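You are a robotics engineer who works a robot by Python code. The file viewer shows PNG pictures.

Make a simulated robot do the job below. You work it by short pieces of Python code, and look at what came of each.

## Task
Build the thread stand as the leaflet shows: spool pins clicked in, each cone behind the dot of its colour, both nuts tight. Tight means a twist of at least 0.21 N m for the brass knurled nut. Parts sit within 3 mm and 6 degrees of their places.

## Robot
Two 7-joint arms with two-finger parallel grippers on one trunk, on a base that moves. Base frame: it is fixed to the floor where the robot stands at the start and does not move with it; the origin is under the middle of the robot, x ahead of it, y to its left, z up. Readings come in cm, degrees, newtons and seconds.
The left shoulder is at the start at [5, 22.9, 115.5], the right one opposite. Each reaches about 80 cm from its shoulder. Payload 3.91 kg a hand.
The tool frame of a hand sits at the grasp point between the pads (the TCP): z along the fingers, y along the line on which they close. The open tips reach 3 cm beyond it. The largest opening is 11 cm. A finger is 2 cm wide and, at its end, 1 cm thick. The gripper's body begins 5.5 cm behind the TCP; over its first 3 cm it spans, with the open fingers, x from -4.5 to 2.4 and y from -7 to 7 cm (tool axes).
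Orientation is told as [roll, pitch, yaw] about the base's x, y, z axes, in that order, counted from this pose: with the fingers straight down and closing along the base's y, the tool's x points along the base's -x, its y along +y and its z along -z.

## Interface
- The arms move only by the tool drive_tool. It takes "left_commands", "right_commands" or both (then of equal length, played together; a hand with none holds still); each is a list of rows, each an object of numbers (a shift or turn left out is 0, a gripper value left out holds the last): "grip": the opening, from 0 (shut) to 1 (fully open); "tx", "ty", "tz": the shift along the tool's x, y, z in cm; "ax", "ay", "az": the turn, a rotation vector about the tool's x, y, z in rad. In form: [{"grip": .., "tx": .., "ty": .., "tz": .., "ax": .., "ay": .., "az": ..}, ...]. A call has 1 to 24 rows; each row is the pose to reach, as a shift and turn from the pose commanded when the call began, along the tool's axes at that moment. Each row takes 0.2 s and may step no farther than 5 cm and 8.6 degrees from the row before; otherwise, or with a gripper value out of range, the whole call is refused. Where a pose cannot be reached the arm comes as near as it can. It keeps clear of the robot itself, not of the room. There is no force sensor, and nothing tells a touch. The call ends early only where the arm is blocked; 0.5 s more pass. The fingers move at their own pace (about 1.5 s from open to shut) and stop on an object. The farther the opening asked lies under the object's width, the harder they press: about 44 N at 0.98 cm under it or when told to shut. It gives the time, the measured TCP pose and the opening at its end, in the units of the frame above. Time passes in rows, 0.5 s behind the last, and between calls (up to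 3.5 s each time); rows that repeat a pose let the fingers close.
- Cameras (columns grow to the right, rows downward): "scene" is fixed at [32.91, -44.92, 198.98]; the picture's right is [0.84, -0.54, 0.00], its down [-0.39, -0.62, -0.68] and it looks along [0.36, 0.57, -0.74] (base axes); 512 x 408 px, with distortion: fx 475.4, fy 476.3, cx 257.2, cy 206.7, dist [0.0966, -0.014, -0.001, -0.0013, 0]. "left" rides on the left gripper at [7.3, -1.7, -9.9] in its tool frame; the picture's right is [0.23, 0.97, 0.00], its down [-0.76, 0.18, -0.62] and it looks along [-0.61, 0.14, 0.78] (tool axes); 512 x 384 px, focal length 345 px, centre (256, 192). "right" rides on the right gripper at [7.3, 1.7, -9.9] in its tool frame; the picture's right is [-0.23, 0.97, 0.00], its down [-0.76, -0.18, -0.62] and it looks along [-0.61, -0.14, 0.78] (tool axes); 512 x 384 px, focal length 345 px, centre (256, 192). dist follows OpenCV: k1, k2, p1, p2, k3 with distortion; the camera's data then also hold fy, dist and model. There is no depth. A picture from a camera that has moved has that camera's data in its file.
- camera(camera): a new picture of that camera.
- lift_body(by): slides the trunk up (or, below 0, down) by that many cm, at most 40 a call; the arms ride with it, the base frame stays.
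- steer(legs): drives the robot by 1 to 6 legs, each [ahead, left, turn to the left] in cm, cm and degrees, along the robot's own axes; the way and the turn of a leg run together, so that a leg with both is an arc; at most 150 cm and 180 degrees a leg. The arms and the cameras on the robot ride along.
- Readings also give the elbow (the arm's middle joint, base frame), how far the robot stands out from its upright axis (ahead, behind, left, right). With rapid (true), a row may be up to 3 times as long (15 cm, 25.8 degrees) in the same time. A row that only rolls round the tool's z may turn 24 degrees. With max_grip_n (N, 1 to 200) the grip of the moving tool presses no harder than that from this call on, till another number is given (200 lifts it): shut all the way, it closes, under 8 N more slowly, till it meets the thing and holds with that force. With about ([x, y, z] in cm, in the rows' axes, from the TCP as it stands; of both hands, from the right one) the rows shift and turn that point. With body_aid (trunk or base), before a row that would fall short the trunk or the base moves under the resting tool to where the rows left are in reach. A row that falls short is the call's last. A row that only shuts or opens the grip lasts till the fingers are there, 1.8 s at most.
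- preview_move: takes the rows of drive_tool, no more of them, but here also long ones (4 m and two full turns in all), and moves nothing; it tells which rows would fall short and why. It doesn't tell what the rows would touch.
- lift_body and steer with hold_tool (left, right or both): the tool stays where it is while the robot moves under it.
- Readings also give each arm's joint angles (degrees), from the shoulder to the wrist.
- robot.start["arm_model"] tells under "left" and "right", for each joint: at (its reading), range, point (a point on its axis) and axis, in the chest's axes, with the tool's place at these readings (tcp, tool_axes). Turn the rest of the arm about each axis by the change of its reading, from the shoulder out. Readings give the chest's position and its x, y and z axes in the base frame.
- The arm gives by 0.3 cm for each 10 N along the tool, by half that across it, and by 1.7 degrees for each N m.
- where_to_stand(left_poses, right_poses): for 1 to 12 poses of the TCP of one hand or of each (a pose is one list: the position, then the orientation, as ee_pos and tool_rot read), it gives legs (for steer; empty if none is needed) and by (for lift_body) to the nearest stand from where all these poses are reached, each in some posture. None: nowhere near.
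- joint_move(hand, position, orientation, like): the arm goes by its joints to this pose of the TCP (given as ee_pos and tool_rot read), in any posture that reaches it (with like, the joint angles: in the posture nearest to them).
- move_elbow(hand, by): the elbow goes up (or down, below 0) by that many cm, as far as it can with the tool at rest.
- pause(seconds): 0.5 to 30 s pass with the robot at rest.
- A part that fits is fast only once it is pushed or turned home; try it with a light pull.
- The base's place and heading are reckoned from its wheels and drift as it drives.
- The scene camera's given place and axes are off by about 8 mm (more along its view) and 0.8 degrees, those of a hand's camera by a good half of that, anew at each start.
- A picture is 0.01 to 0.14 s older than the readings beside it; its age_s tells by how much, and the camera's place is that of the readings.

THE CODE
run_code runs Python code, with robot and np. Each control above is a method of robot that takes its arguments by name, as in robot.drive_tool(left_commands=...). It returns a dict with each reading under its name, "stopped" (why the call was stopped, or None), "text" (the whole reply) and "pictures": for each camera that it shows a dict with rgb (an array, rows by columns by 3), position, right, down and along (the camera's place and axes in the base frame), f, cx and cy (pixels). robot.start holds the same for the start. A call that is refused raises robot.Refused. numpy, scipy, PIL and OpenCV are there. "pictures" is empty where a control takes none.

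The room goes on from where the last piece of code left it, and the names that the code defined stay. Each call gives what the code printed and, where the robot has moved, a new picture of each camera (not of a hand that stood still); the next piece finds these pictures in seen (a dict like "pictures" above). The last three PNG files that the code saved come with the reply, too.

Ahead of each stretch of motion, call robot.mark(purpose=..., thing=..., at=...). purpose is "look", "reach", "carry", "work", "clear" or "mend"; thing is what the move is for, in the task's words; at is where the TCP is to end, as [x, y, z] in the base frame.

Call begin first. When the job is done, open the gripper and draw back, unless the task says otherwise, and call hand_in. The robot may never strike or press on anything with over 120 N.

Request:
begin()

```text
The code runs in /workdir/runs/start0.
time_s: 0.0
left_ee_pos: [35.87, 21.25, 109.83]
left_tool_rot: [0.0, -0.1, 0.0]
left_gripper_width: 11.03
left_joint angles: [119.1, 55.9, -96.6, 120.7, 113.0, -96.8, 65.3]
left_elbow: [21.62, 47.25, 124.54]
right_ee_pos: [47.63, -9.28, 106.64]
right_tool_rot: [0.0, 0.0, 0.0]
right_gripper_width: 10.99
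right_joint angles: [88.8, 24.7, -70.0, 90.3, -91.0, 109.5, -114.8]
right_elbow: [34.15, -34.31, 115.46]
trunk travel left (down, up): [-37.5, 12.8]
robot x, y, heading: [0.16, 0.04, 0.1]
stands out: [52.2, 29.5, 53.6, 41.1]
chest position: [0.06, -0.08, 115.53]
chest axes: [[1.0, 0.0, 0.0], [0.0, 1.0, 0.0], [0.0, 0.0, 1.0]]
at 0 s; pictures: scene, right, left
```

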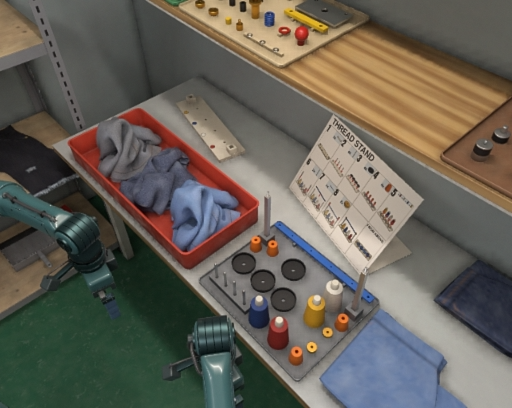

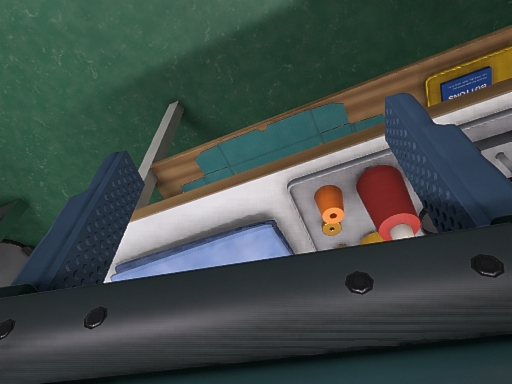

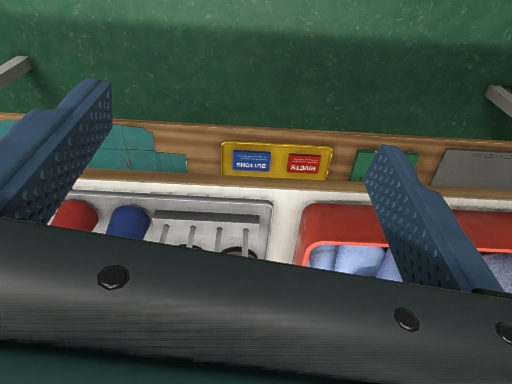

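```python
from PIL import Image
import cv2, json
s=robot.start
print(s.keys())
for k,v in s['pictures'].items():
    print(k,{a:b for a,b in v.items() if a!='rgb'})
print(s['arm_model'])
print(s['text'])
im=s['pictures']['scene']['rgb']
def crop(im,x0,y0,x1,y1,z,name):
    c=Image.fromarray(np.asarray(im)[y0:y1,x0:x1]).resize(((x1-x0)*z,(y1-y0)*z),Image.BICUBIC); c.save(name)
crop(im,280,100,440,290,6,'a.png')
crop(im,190,180,400,390,5,'b.png')
```

```text
dict_keys(['stopped', 'text', 'time_s', 'left_ee_pos', 'left_tool_rot', 'left_gripper_width', 'left_joint angles', 'left_elbow', 'right_ee_pos', 'right_tool_rot', 'right_gripper_width', 'right_joint angles', 'right_elbow', 'trunk travel left (down, up)', 'robot x, y, heading', 'stands out', 'chest position', 'chest axes', 'pictures', 'arm_model'])
scene {'position': array([ 32.91, -44.92, 198.98]), 'right': array([ 0.8437, -0.5369,  0.    ]), 'down': array([-0.3948, -0.6204, -0.6777]), 'along': array([ 0.3638,  0.5717, -0.7354]), 'f': 475.4, 'cx': 257.2, 'cy': 206.7, 'fy': 476.3, 'dist': array([ 0.0966, -0.014 , -0.001 , -0.0013,  0.    ]), 'model': 'radial', 'age_s': 0.07}
right {'position': array([ 40.2 ,  -7.59, 116.34]), 'right': array([ 0.2276,  0.9738, -0.    ]), 'down': array([ 0.762 , -0.1781,  0.6226]), 'along': array([ 0.6062, -0.1417, -0.7826]), 'f': 345.0, 'cx': 256.0, 'cy': 192.0, 'age_s': 0.045}
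left {'position': array([ 28.64,  19.51, 119.83]), 'right': array([-2.282e-01,  9.737e-01, -4.000e-04]), 'down': array([0.7622, 0.1789, 0.6222]), 'along': array([ 0.6058,  0.1416, -0.7828]), 'f': 345.0, 'cx': 256.0, 'cy': 192.0, 'age_s': 0.038}
{'left': {'at': [119.12, 55.9, -96.58, 120.7, 113.0, -96.79, 65.32], 'range': [[-66.0, 170.0], [-23.0, 147.0], [-147.0, 147.0], [2.0, 144.0], [-164.0, 164.0], [-115.0, 115.0], [-172.0, 172.0]], 'point': [[5.0, 16.46, 0.0], [5.0, 22.9, 0.0], [9.56, 30.6, 2.54], [21.73, 47.45, 9.06], [27.36, 39.65, 10.97], [35.84, 21.26, 13.4], [35.84, 21.26, 7.9]], 'axis': [[0.0, -1.0, 0.0], [-0.4866, 0.0, 0.8736], [-0.4898, -0.828, -0.2728], [0.4005, 0.0643, -0.9141], [-0.4158, 0.9017, -0.1187], [-0.9081, -0.4187, 0.0002], [0.0, 0.0005, 1.0]], 'slides': [False, False, False, False, False, False, False], 'tcp': [35.84, 21.25, -5.6], 'tool_axes': [[-1.0, -0.0012, 0.0], [-0.0012, 1.0, -0.0005], [0.0, -0.0005, -1.0]]}, 'right': {'at': [88.83, 24.73, -70.01, 90.29, -91.04, 109.48, -114.79], 'range': [[-66.0, 170.0], [-23.0, 147.0], [-147.0, 147.0], [2.0, 144.0], [-164.0, 164.0], [-115.0, 115.0], [-172.0, 172.0]], 'point': [[5.0, -16.46, 0.0], [5.0, -22.9, 0.0], [13.45, -26.79, -0.17], [33.95, -34.16, 0.09], [39.57, -26.77, 3.26], [47.64, -9.32, 10.07], [47.64, -9.32, 4.57]], 'axis': [[0.0, -1.0, 0.0], [-0.0204, 0.0, -0.9998], [0.9081, -0.4183, -0.0186], [-0.1238, -0.3105, 0.9425], [0.3955, 0.8557, 0.3338], [-0.9077, 0.4196, -0.0002], [0.0003, 0.0003, -1.0]], 'slides': [False, False, False, False, False, False, False], 'tcp': [47.64, -9.31, -8.93], 'tool_axes': [[-1.0, 0.0004, -0.0003], [0.0004, 1.0, 0.0003], [0.0003, 0.0003, -1.0]]}}
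time_s: 0.0
left_ee_pos: [35.87, 21.25, 109.83]
left_tool_rot: [0.0, -0.1, 0.0]
left_gripper_width: 11.03
left_joint angles: [119.1, 55.9, -96.6, 120.7, 113.0, -96.8, 65.3]
left_elbow: [21.62, 47.25, 124.54]
right_ee_pos: [47.63, -9.28, 106.64]
right_tool_rot: [0.0, 0.0, 0.0]
right_gripper_width: 10.99
right_joint angles: [88.8, 24.7, -70.0, 90.3, -91.0, 109.5, -114.8]
right_elbow: [34.15, -34.31, 115.46]
trunk travel left (down, up): [-37.5, 12.8]
robot x, y, heading: [0.16, 0.04, 0.1]
stands out: [52.2, 29.5, 53.6, 41.1]
chest position: [0.06, -0.08, 115.53]
chest axes: [[1.0, 0.0, 0.0], [0.0, 1.0, 0.0], [0.0, 0.0, 1.0]]
at 0 s; pictures: a.png, b.png
```

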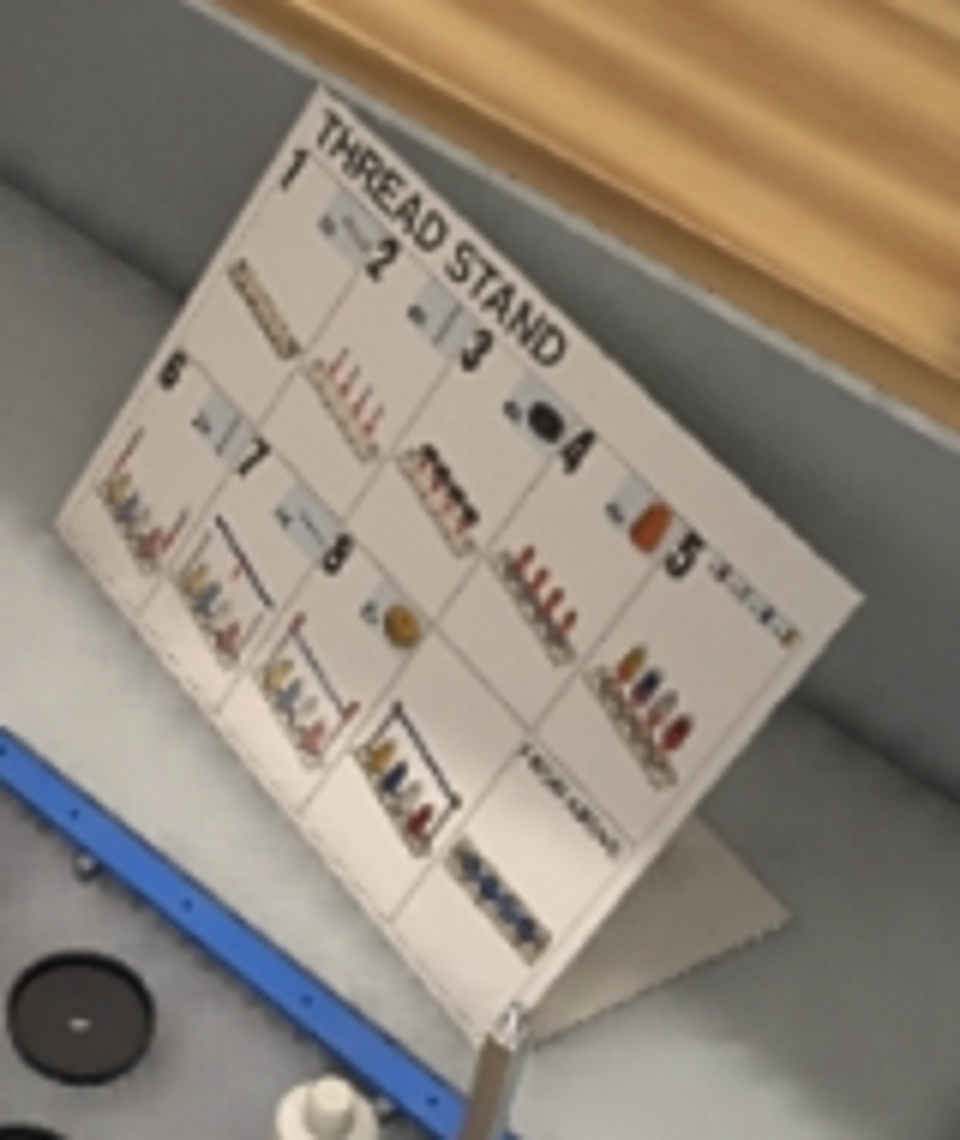

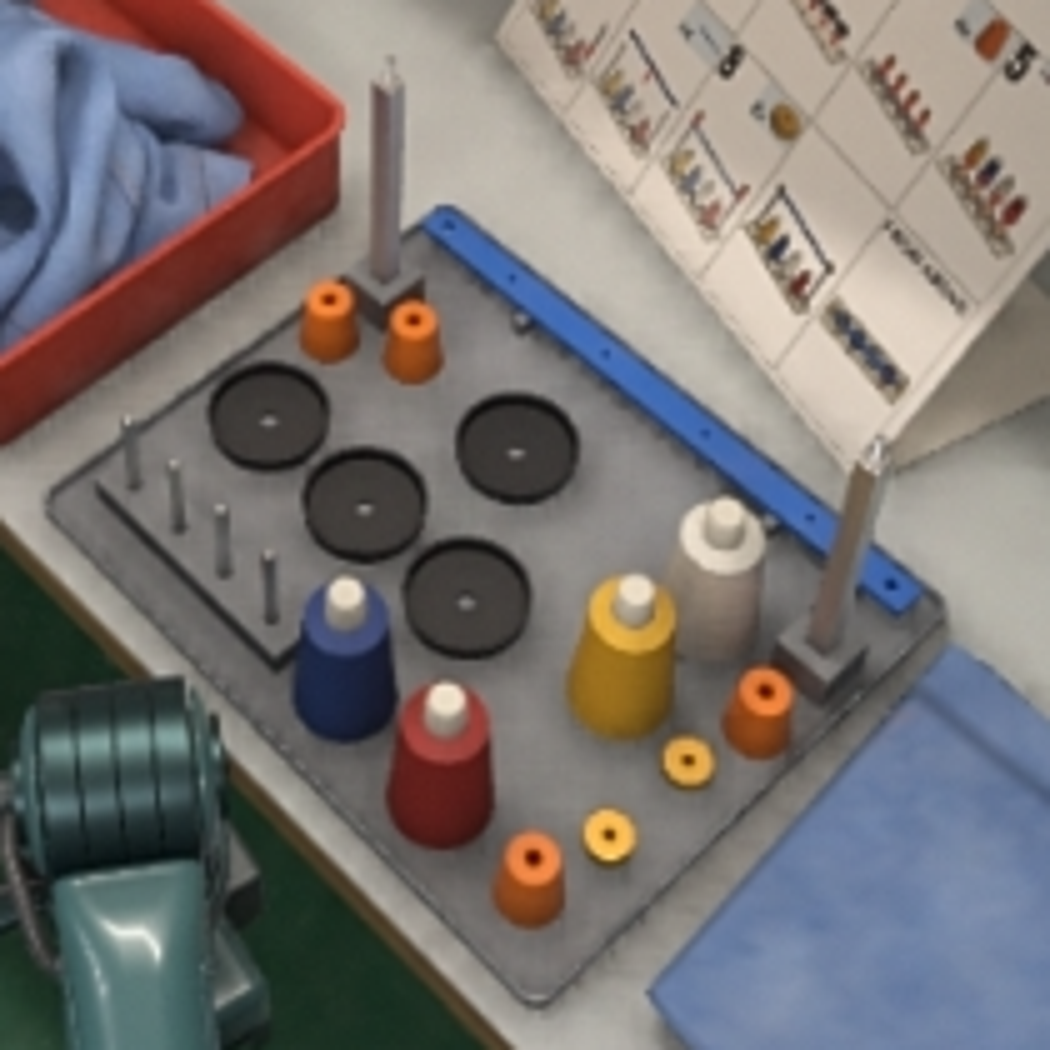

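```python
crop(im,160,80,270,180,9,'a.png')
crop(s['pictures']['left']['rgb'],0,130,512,300,3,'b.png')
crop(s['pictures']['right']['rgb'],200,70,512,280,4,'c.png')
```

```text
at 0 s; pictures: a.png, b.png, c.png
```

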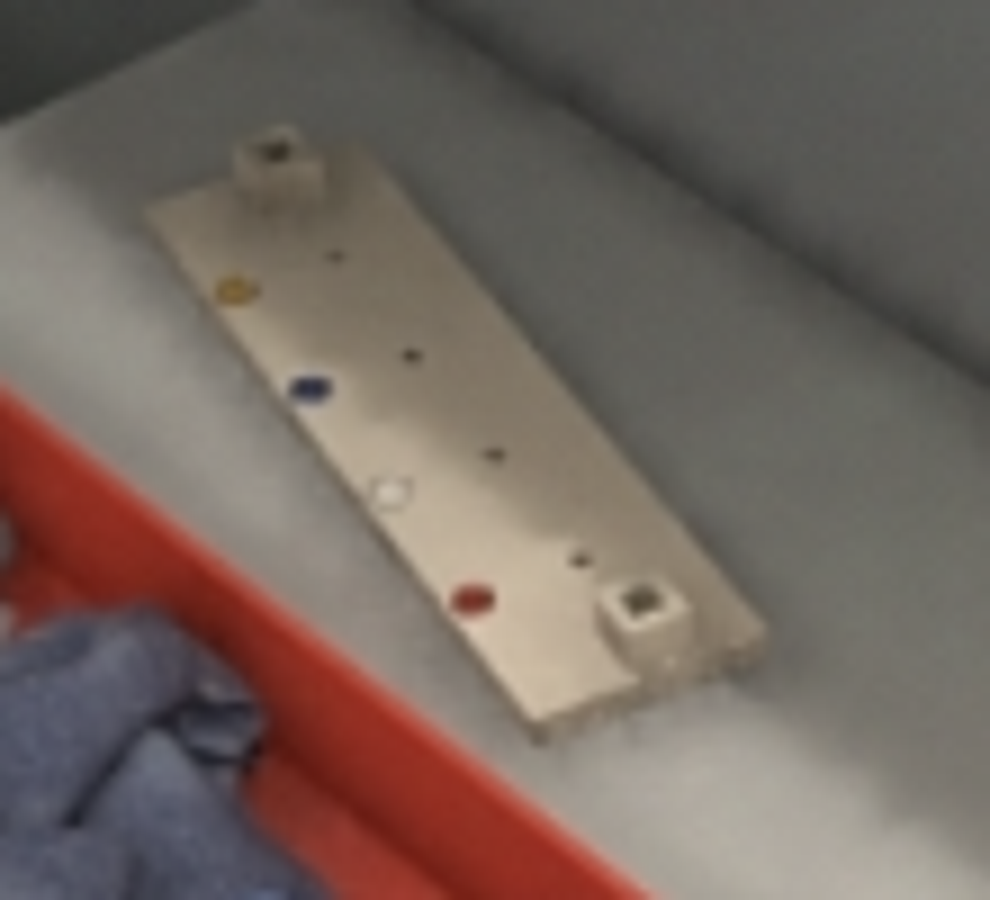

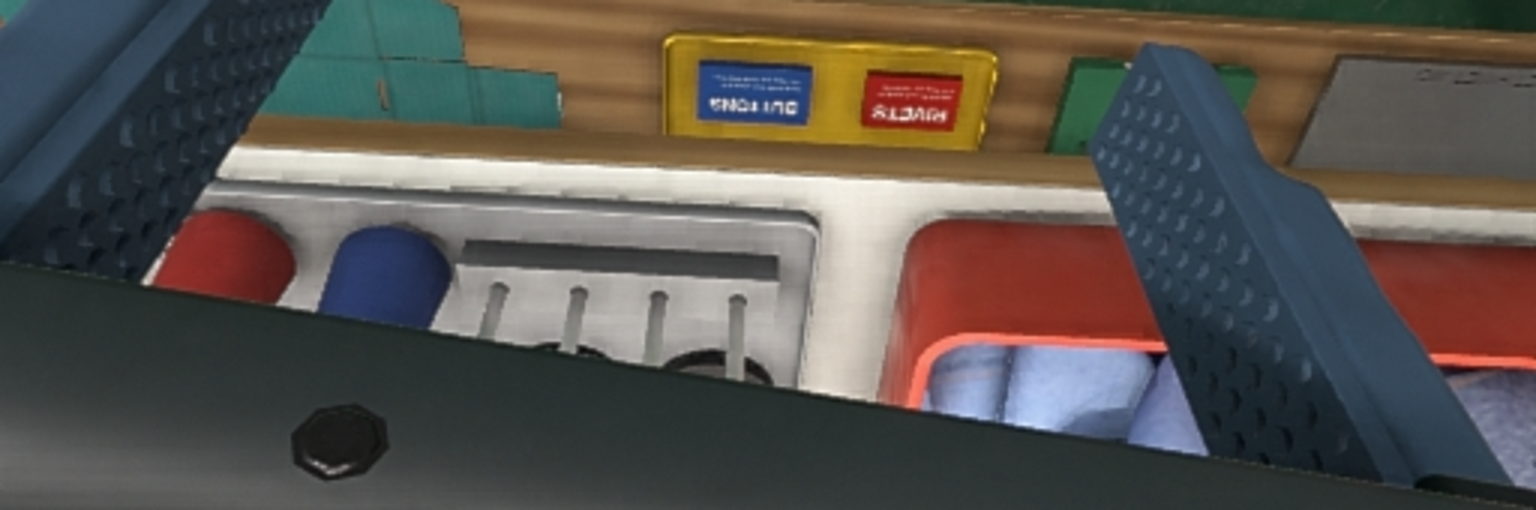

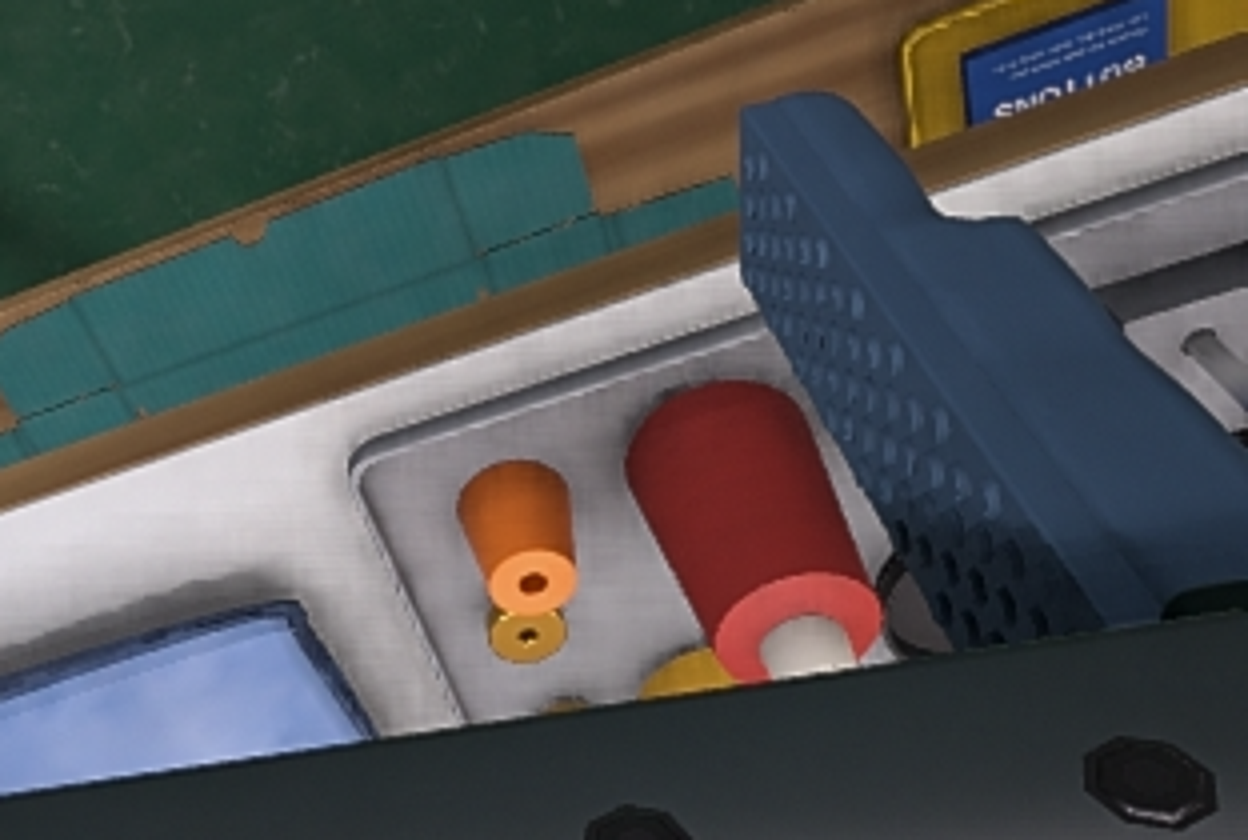

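```python
np.set_printoptions(precision=2,suppress=True,linewidth=150)
from scipy.spatial.transform import Rotation as Rot
from scipy.optimize import least_squares
# pixel convention: continuous coords, pixel centre at +0.5 -> subtract .5
def ray(p,uv):
    u,v=uv
    if 'dist' in p:
        K=np.array([[p['f'],0,p['cx']],[0,p.get('fy',p['f']),p['cy']],[0,0,1]])
        x,y=cv2.undistortPoints(np.array([[[u,v]]],float),K,np.array(p['dist'])).ravel()
    else:
        x,y=(u-p['cx'])/p['f'],(v-p['cy'])/p['f']
    d=x*p['right']+y*p['down']+p['along']
    return np.array(p['position'],float),d/np.linalg.norm(d)
def proj(p,X):
    X=np.asarray(X,float); d=X-p['position']
    z=d@p['along']; x=(d@p['right'])/z; y=(d@p['down'])/z
    if 'dist' in p:
        k1,k2,p1,p2,k3=p['dist']; r2=x*x+y*y; g=1+k1*r2+k2*r2*r2+k3*r2**3
        x,y=x*g+2*p1*x*y+p2*(r2+2*x*x), y*g+p1*(r2+2*y*y)+2*p2*x*y
    return np.stack([p['f']*x+p['cx'],p.get('fy',p['f'])*y+p['cy']],-1)
def onz(p,uv,z):
    o,d=ray(p,uv); return o+d*(z-o[2])/d[2]
def tri(obs):
    A=np.zeros((3,3));b=np.zeros(3)
    for p,uv in obs:
        o,d=ray(p,uv); M=np.eye(3)-np.outer(d,d); A+=M;b+=M@o
    X=np.linalg.solve(A,b)
    return X,[proj(p,X)-uv for p,uv in obs]
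S0=s['pictures']['scene'];R0=s['pictures']['right'];L0=s['pictures']['left']
sb=lambda u,v:(190+u/5,180+v/5)
rc=lambda u,v:(200+u/4,70+v/4)
lb=lambda u,v:(u/3,130+v/3)
sa=lambda u,v:(160+u/9,80+v/9)
print('insert top',tri([(S0,sb(534,857)),(R0,rc(533,582))]))
print('nut top',tri([(S0,sb(609,834)),(R0,rc(528,636))]))
print('tray corner R',tri([(S0,sb(537,1003)),(R0,rc(357,455))]))
print('tray corner L',tri([(S0,sb(48,500)),(L0,lb(812,222))]))
for a,b in [((135,488),(738,300)),((179,530),(659,296)),((224,574),(578,293)),((272,621),(500,288))]:
    print('pinbase',tri([(S0,sb(*a)),(L0,lb(*b))]))
print('red shoulder',tri([(S0,sb(443,722)),(R0,rc(797,630))]))
```

```text
insert top (array([70.74, -4.29, 85.  ]), [array([0.44, 2.83]), array([5.1 , 2.19])])
nut top (array([75.6 , -4.47, 82.52]), [array([0.5 , 2.77]), array([4.64, 1.97])])
tray corner R (array([67.55, -9.07, 81.27]), [array([-0.14,  2.74]), array([4.07, 2.6 ])])
tray corner L (array([60.47, 29.66, 81.91]), [array([-0.16,  3.12]), array([3.39, 5.01])])
pinbase (array([64.83, 26.86, 83.44]), [array([-0.04,  2.55]), array([2.74, 3.95])])
pinbase (array([65.49, 23.  , 83.46]), [array([-0.18,  2.72]), array([2.71, 4.24])])
pinbase (array([66.1 , 19.06, 83.59]), [array([-0.31,  2.81]), array([2.64, 4.42])])
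pinbase (array([66.88, 15.23, 83.34]), [array([-0.4 ,  2.76]), array([2.45, 4.32])])
red shoulder (array([69.68,  2.26, 89.53]), [array([1.09, 2.72]), array([6.88, 1.52])])
at 0 s; pictures: none, as the robot has not moved
```

```python
zt=80.8
for n,uv,z in [('pl_c1',sa(148,210),82),('pl_c2',sa(358,142),82),('pl_c3',sa(765,635),82),('pl_c4',sa(537,725),82),
 ('h_y',sa(336,257),82),('h_b',sa(411,355),82),('h_w',sa(494,455),82),('h_r',sa(580,559),82),('sockL',sa(274,152),85),('sockR',sa(642,598),85),
 ('dish1',sb(269,422),81.6),('dish2',sb(365,509),81.6),('dish3',sb(466,602),81.6),('dish4',sb(517,453),81.6),
 ('ins1',sb(329,299),85),('ins2',sb(414,319),85),('ins3',sb(765,692),85),('nut2',sb(689,761),82.5),
 ('barL',sb(447,226),83),('barR',sb(892,584),83),('postL base',sb(384,275),84),('postR base',sb(824,645),84),
 ('leaf bl',sb(497,37),zt),('leaf br',sb(865,470),zt),
 ('tray3',sb(440,210),81.3),('tray4',sb(943,610),81.3),
 ('bin fr',(188,268),90),('bin br',(258,203),90),('bin fl',(68,141),90),('bin bl',(135,107),90),
 ('table fl',(53,146),zt),('table bl',(193,76),zt),('table front',(300,400),zt),('wall',(300,157),zt),('wall2',(450,240),zt)]:
    print(n,onz(S0,uv,z))
for z in (110,115,120,125,130): print(z,onz(S0,(200,37),z),onz(S0,(450,172),z))
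```

```text
pl_c1 [ 93.76 112.96  82.  ]
pl_c2 [104.45 112.62  82.  ]
pl_c3 [102.25  72.56  82.  ]
pl_c4 [91.5  72.78 82.  ]
h_y [ 99.39 105.23  82.  ]
h_b [98.83 97.06 82.  ]
h_w [98.51 88.95 82.  ]
h_r [98.19 80.91 82.  ]
sockL [ 99.01 109.9   85.  ]
sockR [97.43 74.19 85.  ]
dish1 [74.88 28.57 81.6 ]
dish2 [76.4  20.25 81.6 ]
dish3 [77.85 11.96 81.6 ]
dish4 [86.2 18.7 81.6]
ins1 [81.55 32.31 85.  ]
ins2 [85.08 28.22 85.  ]
ins3 [86.9  -2.69 85.  ]
nut2 [82.04 -2.77 82.5 ]
barL [91.97 34.64 83.  ]
barR [98.19 -0.49 83.  ]
postL base [85.89 32.76 84.  ]
postR base [91.92 -1.82 84.  ]
leaf bl [105.84  48.64  80.8 ]
leaf br [103.35   7.1   80.8 ]
tray3 [93.22 37.19 81.3 ]
tray4 [100.43  -2.63  81.3 ]
bin fr [58.2  30.62 90.  ]
bin br [87.88 41.   90.  ]
bin fl [ 47.71 101.65  90.  ]
bin bl [ 75.23 108.23  90.  ]
table fl [ 43.41 114.01  80.8 ]
table bl [109.73 129.16  80.8 ]
table front [ 65.89 -12.54  80.8 ]
wall [118.37  59.61  80.8 ]
wall2 [134.74   2.53  80.8 ]
110 [104.92 107.72 110.  ] [127.41   7.09 110.  ]
115 [100.87  99.14 115.  ] [122.1    4.16 115.  ]
120 [ 96.83  90.57 120.  ] [116.79   1.24 120.  ]
125 [ 92.78  81.99 125.  ] [111.48  -1.68 125.  ]
130 [ 88.73  73.41 130.  ] [106.17  -4.6  130.  ]
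at 0 s; pictures: none, as the robot has not moved
```

```python
def avg(cam,n=8):
    ps=[robot.camera(camera=cam)['pictures'][cam] for i in range(n)]
    p=dict(ps[-1]); p['rgb']=np.clip(np.mean([q['rgb'].astype(float) for q in ps],0)+.5,0,255).astype(np.uint8); return p
SA=avg('scene',12)
crop(SA['rgb'],0,0,512,408,3,'a.png')
src=np.float32([[280+321/6,100+88/6],[280+864/6,100+598/6],[280+500/6,100+1065/6],[280+55/6,100+525/6]])-.5
dst=np.float32([[0,0],[1400,0],[1400,990],[0,990]])
H=cv2.getPerspectiveTransform(src,dst)
w=cv2.warpPerspective(SA['rgb'],H,(1400,990),flags=cv2.INTER_LANCZOS4)
Image.fromarray(w).save('b.png')
```

```text
at 0 s; pictures: a.png, b.png
```

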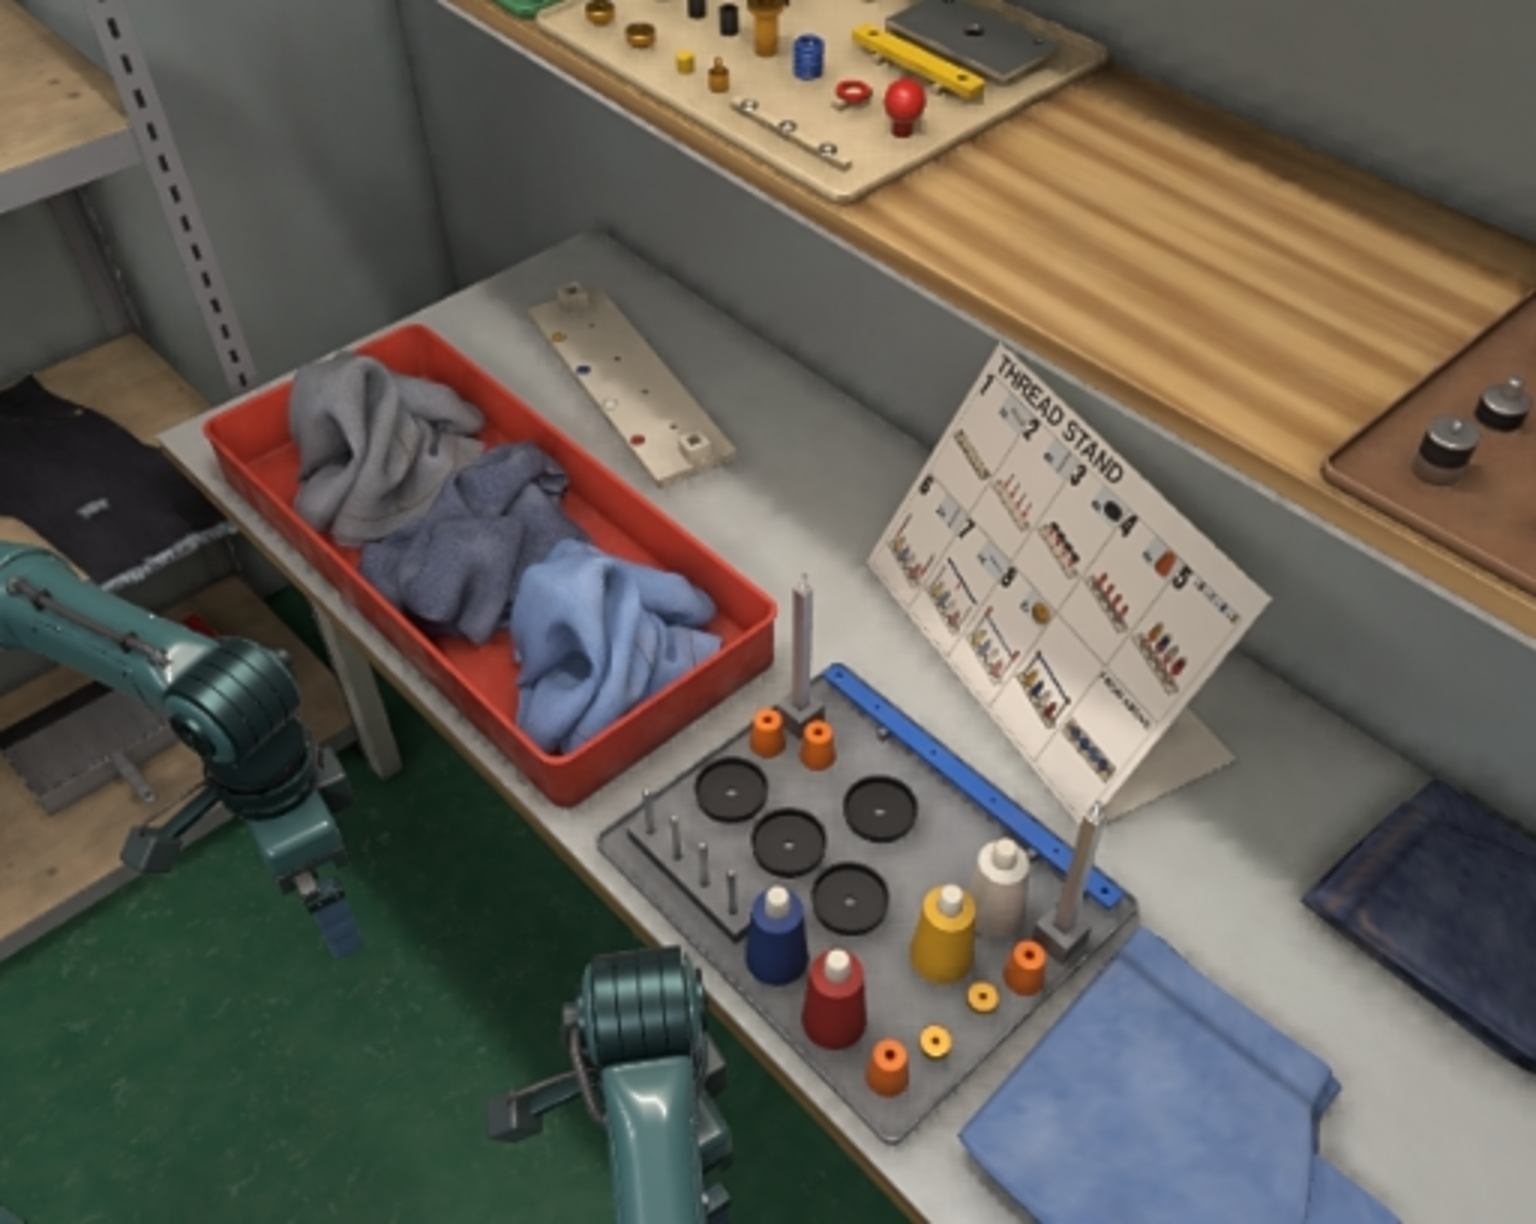

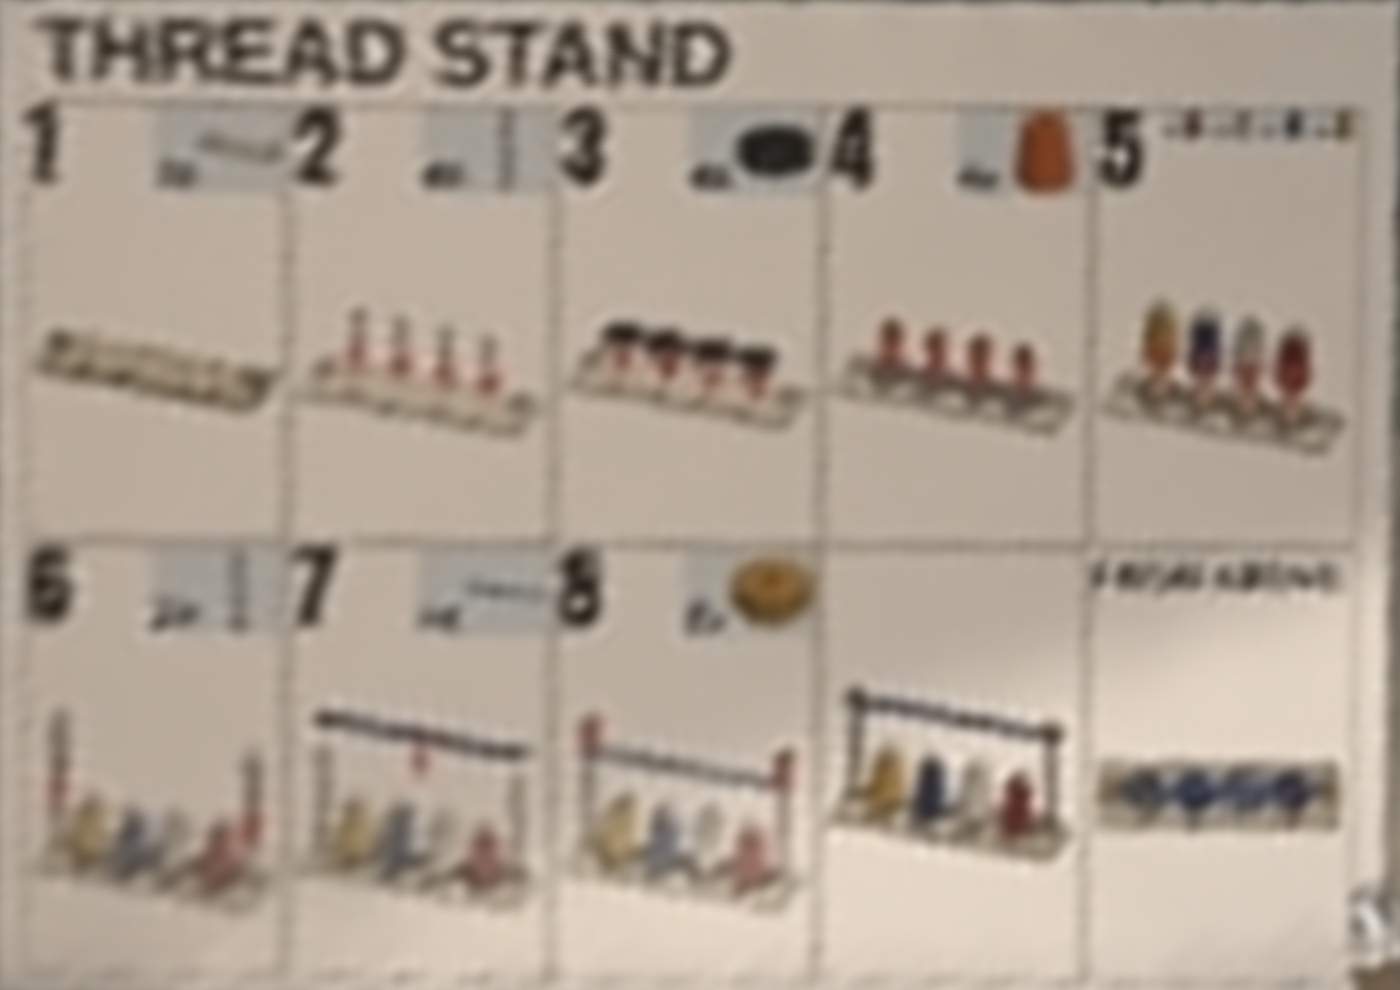

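```python
t3=lambda u,v:(u/3,v/3)
W=[onz(S0,t3(*a),zt) for a in [(595,230),(920,440),(1420,790)]]
F=[onz(S0,t3(*a),zt) for a in [(160,440),(560,830),(925,1220)]]
print(W,F)
def vplane(P):
    d=P[0]-P[-1]; d[2]=0; d/=np.linalg.norm(d); n=np.array([d[1],-d[0],0]); return n,n@P[0]
nw,cw=vplane(W); nf,cf=vplane(F); print(nw,cw,nf,cf)
def onpl(p,uv,n,c):
    o,d=ray(p,uv); return o+d*(c-n@o)/(n@d)
for a in [(1105,62),(1300,152),(1536,265)]:
    print(onpl(S0,t3(*a),nw,cw))
for z in (120,125,130):
    for a in [(455,0),(1000,315),(1536,625)]:
        X=onz(S0,t3(*a),z); print(z,X,X@nf-cf)
for n,X in [('plate',[98.5,93,82]),('platefar',[104.45,112.6,82]),('leaf',[105.8,48.6,0]),('leaf',[103.35,7.1,0]),('bin back',[87.9,41,0]),('bin back',[75.2,108.2,0]),('wall',W[1])]:
    print(n,np.array(X)@nf-cf, np.array(X)@np.array([-nf[1],nf[0],0]))
crop(SA['rgb'],0,0,200,300,5,'a.png')
```

```text
[array([111.49, 127.44,  80.8 ]), array([123.97,  63.03,  80.8 ]), array([133.65,  -7.3 ,  80.8 ])] [array([ 43.39, 113.57,  80.8 ]), array([58.6 , 34.41, 80.8 ]), array([ 66.67, -14.87,  80.8 ])]
[0.99 0.16 0.  ] 130.6961348428693 [0.98 0.18 0.  ] 62.95033560043017
[125.16  44.36 137.07]
[128.48  24.14 136.8 ]
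[131.84   3.69 136.  ]
120 [ 94.33 122.8  120.  ] 51.76356432830216
120 [110.57  37.54 120.  ] 52.53806636360954
120 [119.   -14.06 120.  ] 51.630311675889054
125 [ 90.44 112.18 125.  ] 46.04429937977992
125 [105.65  32.32 125.  ] 46.76976988588324
125 [113.55 -16.02 125.  ] 45.919482575202515
130 [ 86.55 101.56 130.  ] 40.32503443125767
130 [100.73  27.1  130.  ] 41.00147340815692
130 [108.1  -17.97 130.  ] 40.20865347451599
plate 50.55473732230649 73.94490124954007
platefar 59.90445013701002 92.16975708662609
leaf 49.82031869445175 28.9547842316987
leaf 40.009296756693736 -11.443190328133266
bin back 30.851977088282318 24.66852517377172
bin back 30.338645274288716 93.05614459752958
wall 70.27536618082007 39.914106009785925
at 0 s; pictures: a.png
```

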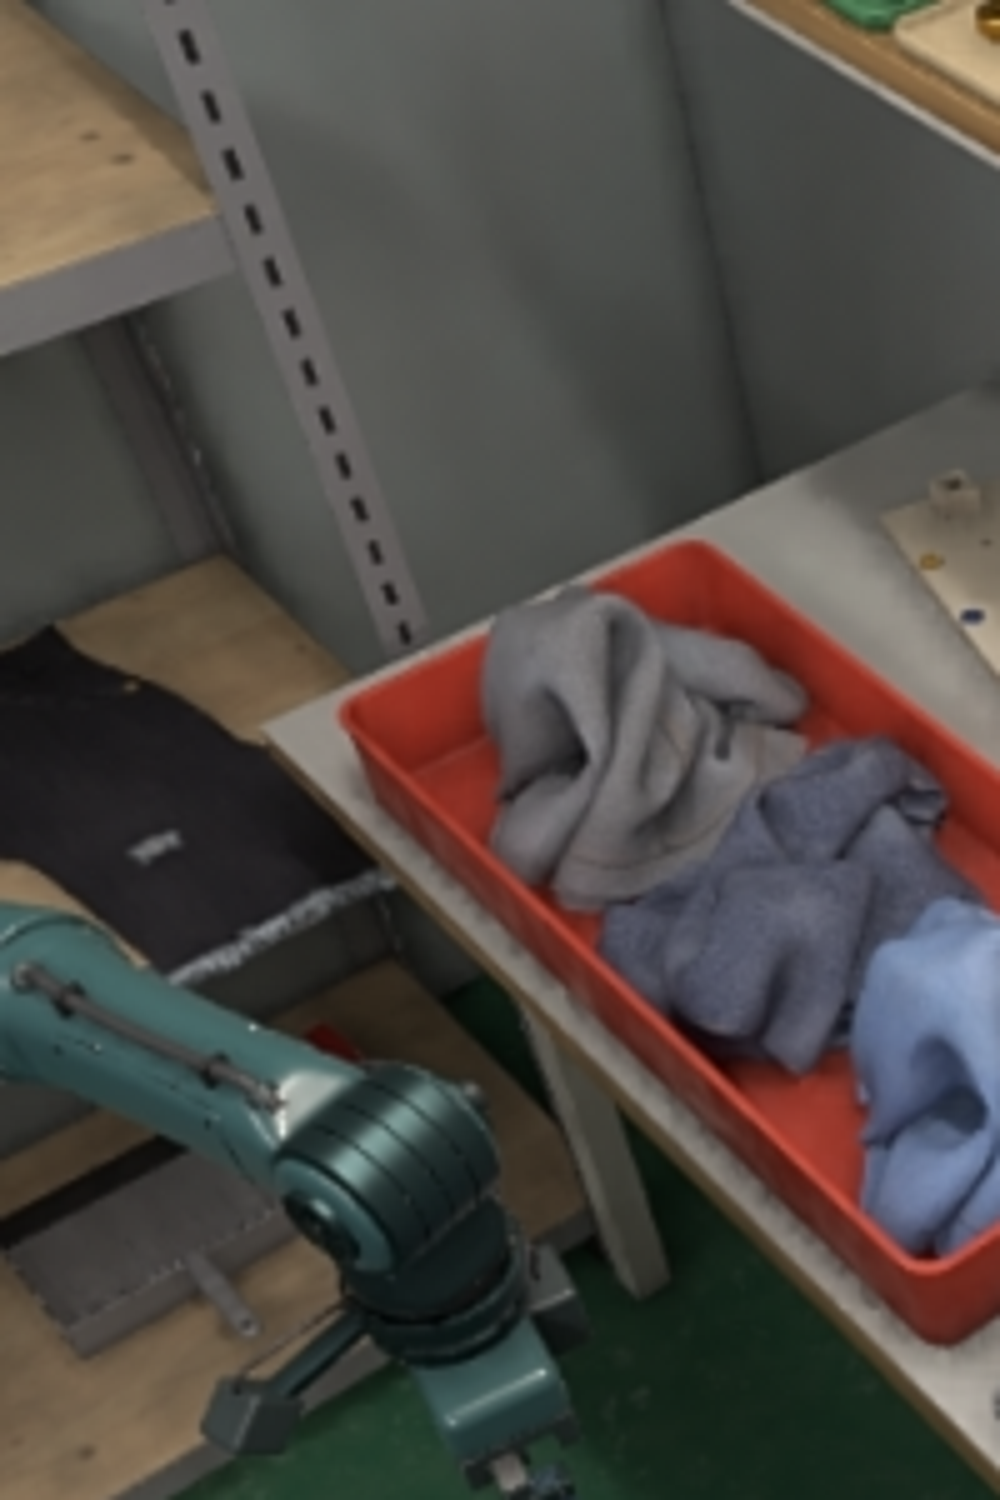

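```python
tf=np.array([-nf[1],nf[0],0])
T=lambda X:np.array([np.dot(X,nf)-cf,np.dot(X,tf),X[2]])
X,e=tri([(R0,rc(903,40)),(L0,lb(667,37))]);print(X,e,T(X))
X,e=tri([(R0,rc(962,55)),(L0,lb(697,60))]);print(X,e,T(X))
X,e=tri([(R0,rc(575,133)),(L0,lb(455,3))]);print(X,e,T(X))
X,e=tri([(R0,(177,102)),(L0,(22,56))]);print('leg',X,e,T(X))
zl=X[2]
print('legs',T(onz(R0,(177,102),0)),T(onz(L0,(22,56),0)),T(onz(L0,(490,88),0)),T(onz(S0,(640/5,1295/5),0)))
for z in (20,25,30,35):print(z,T(onz(R0,(300,108),z)),T(onz(L0,(256,127),z)))
print('wheel',onz(R0,(30,250),0),onz(R0,(30,250),10),onz(R0,(24,200),20))
for z in (10,15,20):print('rack',z,T(onz(S0,(160/5,1495/5),z)),T(onz(S0,(590/5,1225/5),z)))
print(T(np.array([0,0,0.])))
crop(R0['rgb'],0,0,512,384,2,'a.png');crop(L0['rgb'],0,0,512,384,2,'b.png')
print(robot.where_to_stand(left_poses=[[98.5,93,86,0,0,10]]))
print(robot.where_to_stand(left_poses=[[98.5,93,86,0,-45,10]]))
print(robot.where_to_stand(right_poses=[[98.5,93,86,0,-45,10]]))
```

```text
[74.56 21.46 43.44] [array([-0.87, -2.04]), array([0.1 , 1.84])] [14.24  7.82 43.44]
[75.81 24.32 44.09] [array([-0.87, -2.04]), array([0.09, 1.82])] [15.98 10.41 44.09]
[75.51  3.88 43.67] [array([-1.3 , -2.96]), array([0.25, 2.88])] [12.05 -9.65 43.67]
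leg [ 79.52 -44.04   8.74] [array([-1.89, -3.06]), array([1.08, 3.74])] [  7.44 -57.51   8.74]
legs [ 11.31 -60.99   0.  ] [  9.24 -63.09   0.  ] [ 12.06 100.1    0.  ] [ 12.49 102.79  -0.  ]
20 [ 21.36 -20.28  20.  ] [21.29 16.72 20.  ]
25 [ 18.97 -19.99  25.  ] [18.66 16.59 25.  ]
30 [ 16.57 -19.7   30.  ] [16.02 16.46 30.  ]
35 [ 14.18 -19.4   35.  ] [13.39 16.33 35.  ]
wheel [ 140.63 -146.52   -0.  ] [ 132.   -134.58   10.  ] [  99.25 -108.01   20.  ]
rack 10 [-32.92 105.06  10.  ] [ 11.   105.87  10.  ]
rack 15 [-33.07 100.96  15.  ] [  9.69 101.74  15.  ]
rack 20 [-33.22  96.85  20.  ] [ 8.38 97.62 20.  ]
[-62.95   0.     0.  ]
{'stopped': None, 'text': 'legs: [[30.0, 67.5, 0.0], [0.0, 0.0, -60.0]]\nby: -10.0', 'legs': [[30.0, 67.5, 0.0], [0.0, 0.0, -60.0]], 'by': -10.0, 'pictures': {}}
{'stopped': None, 'text': 'legs: [[30.0, 52.5, 0.0], [0.0, 0.0, -15.0]]\nby: -10.0', 'legs': [[30.0, 52.5, 0.0], [0.0, 0.0, -15.0]], 'by': -10.0, 'pictures': {}}
{'stopped': None, 'text': 'legs: [[30.0, 67.5, 0.0], [0.0, 0.0, 60.0]]\nby: 0.0', 'legs': [[30.0, 67.5, 0.0], [0.0, 0.0, 60.0]], 'by': 0.0, 'pictures': {}}
at 0 s; pictures: scene, a.png, b.png
```

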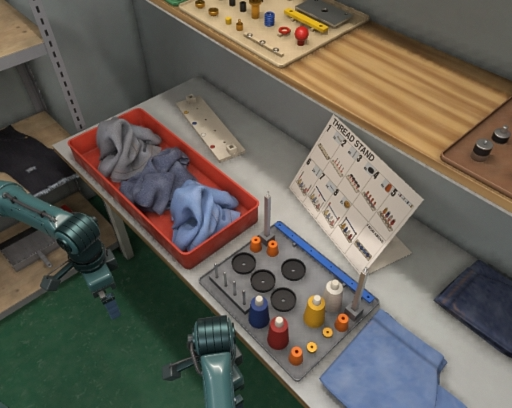

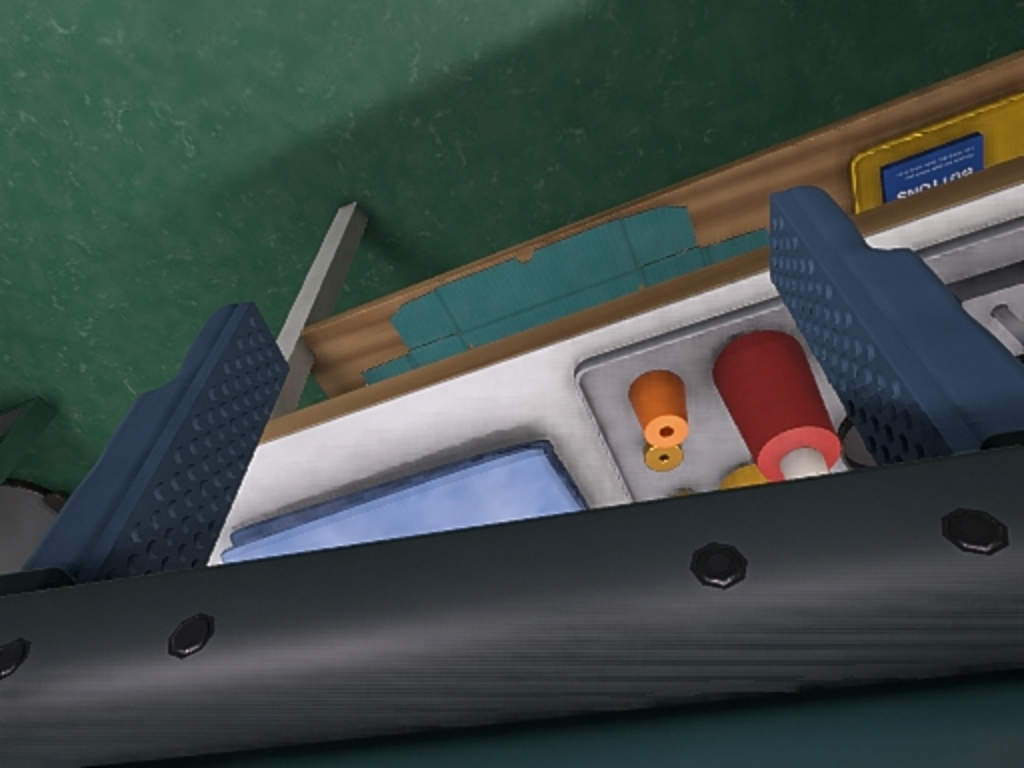

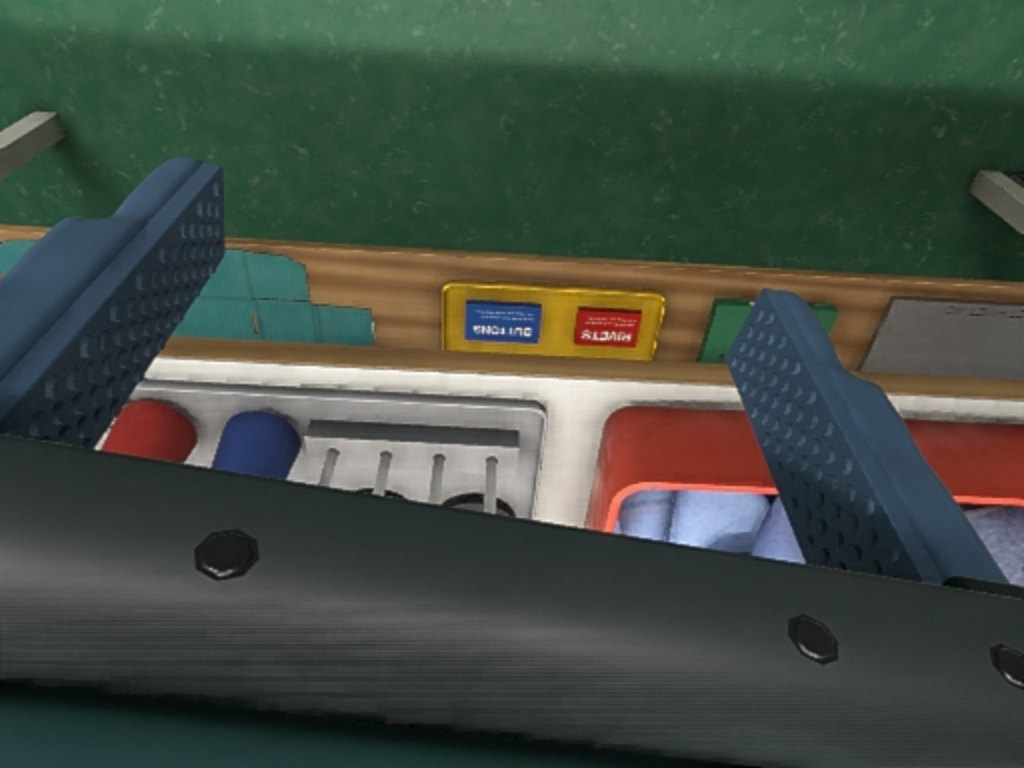

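```python
ang_t=np.degrees(np.arctan2(nf[1],nf[0]));print(ang_t)
B=lambda d,t,z=0:np.array([*((d+cf)*nf+t*tf)[:2],z])
for d,t in [(30,0),(40,30),(50,30),(55,91),(60,30),(70,30),(80,30)]:
    r=robot.where_to_stand(left_poses=[[*B(d,t,86),0,0,10]])
    print(d,t,r['text'].replace('\n',' '), T(np.array([*r['legs'][0][:2],0])) if r.get('legs') else None)
def height(p,uvb,zb,uvt):
    Xb=onz(p,uvb,zb); r=least_squares(lambda z:proj(p,[Xb[0],Xb[1],z[0]])-uvt,[90.]); return Xb,r.x[0],r.fun
print('postL',height(S0,sb(384,275),84.5,sb(388,82)),height(S0,sb(384,275),84.5,sb(391,60)))
print('postR',height(S0,sb(824,643),84.5,sb(868,463)),height(S0,sb(824,643),84.5,sb(880,440)))
print('pin',height(S0,sb(272,621),83.4,sb(269,555)))
print('red',height(S0,sb(440,797),81.3,sb(446,700)))
print('ins',height(S0,sb(529,893),81.3,sb(534,857)))
crop(SA['rgb'],250,180,290,250,14,'a.png');crop(SA['rgb'],320,255,390,345,11,'b.png');crop(SA['rgb'],205,245,310,335,10,'c.png')
```

```text
10.271932864450733
30 0 legs: [[37.5, -7.5, 0.0]] by: -10.0 [-27.39 -14.07   0.  ]
40 30 legs: [[37.5, 22.5, 0.0], [0.0, 0.0, -15.0]] by: 0.0 [-22.04  15.45   0.  ]
50 30 legs: [[37.5, 30.0, 0.0], [0.0, 0.0, -60.0]] by: 0.0 [-20.7   22.83   0.  ]
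55 91 legs: [[30.0, 75.0, 0.0], [0.0, 0.0, -30.0]] by: -10.0 [-20.06  68.45   0.  ]
60 30 legs: [[37.5, 30.0, 0.0], [0.0, 0.0, -60.0]] by: -10.0 [-20.7   22.83   0.  ]
70 30 legs: None by: None None
80 30 legs: None by: None None
postL (array([85.66, 32.42, 84.5 ]), np.float64(101.75671120655302), array([0.1, 0. ])) (array([85.66, 32.42, 84.5 ]), np.float64(103.54004546601276), array([-0.4 , -0.01]))
postR (array([91.75, -1.91, 84.5 ]), np.float64(101.26467625227757), array([1.27, 0.36])) (array([91.75, -1.91, 84.5 ]), np.float64(103.32251330340331), array([0.26, 0.07]))
pin (array([67.4 , 15.87, 83.4 ]), np.float64(90.05010773588889), array([ 0.12, -0.  ]))
red (array([70.05,  3.1 , 81.3 ]), np.float64(91.45409773696242), array([0.07, 0.  ]))
ins (array([70.95, -3.74, 81.3 ]), np.float64(85.33282399664967), array([-0.08, -0.01]))
at 0 s; pictures: scene, a.png, b.png, c.png
```

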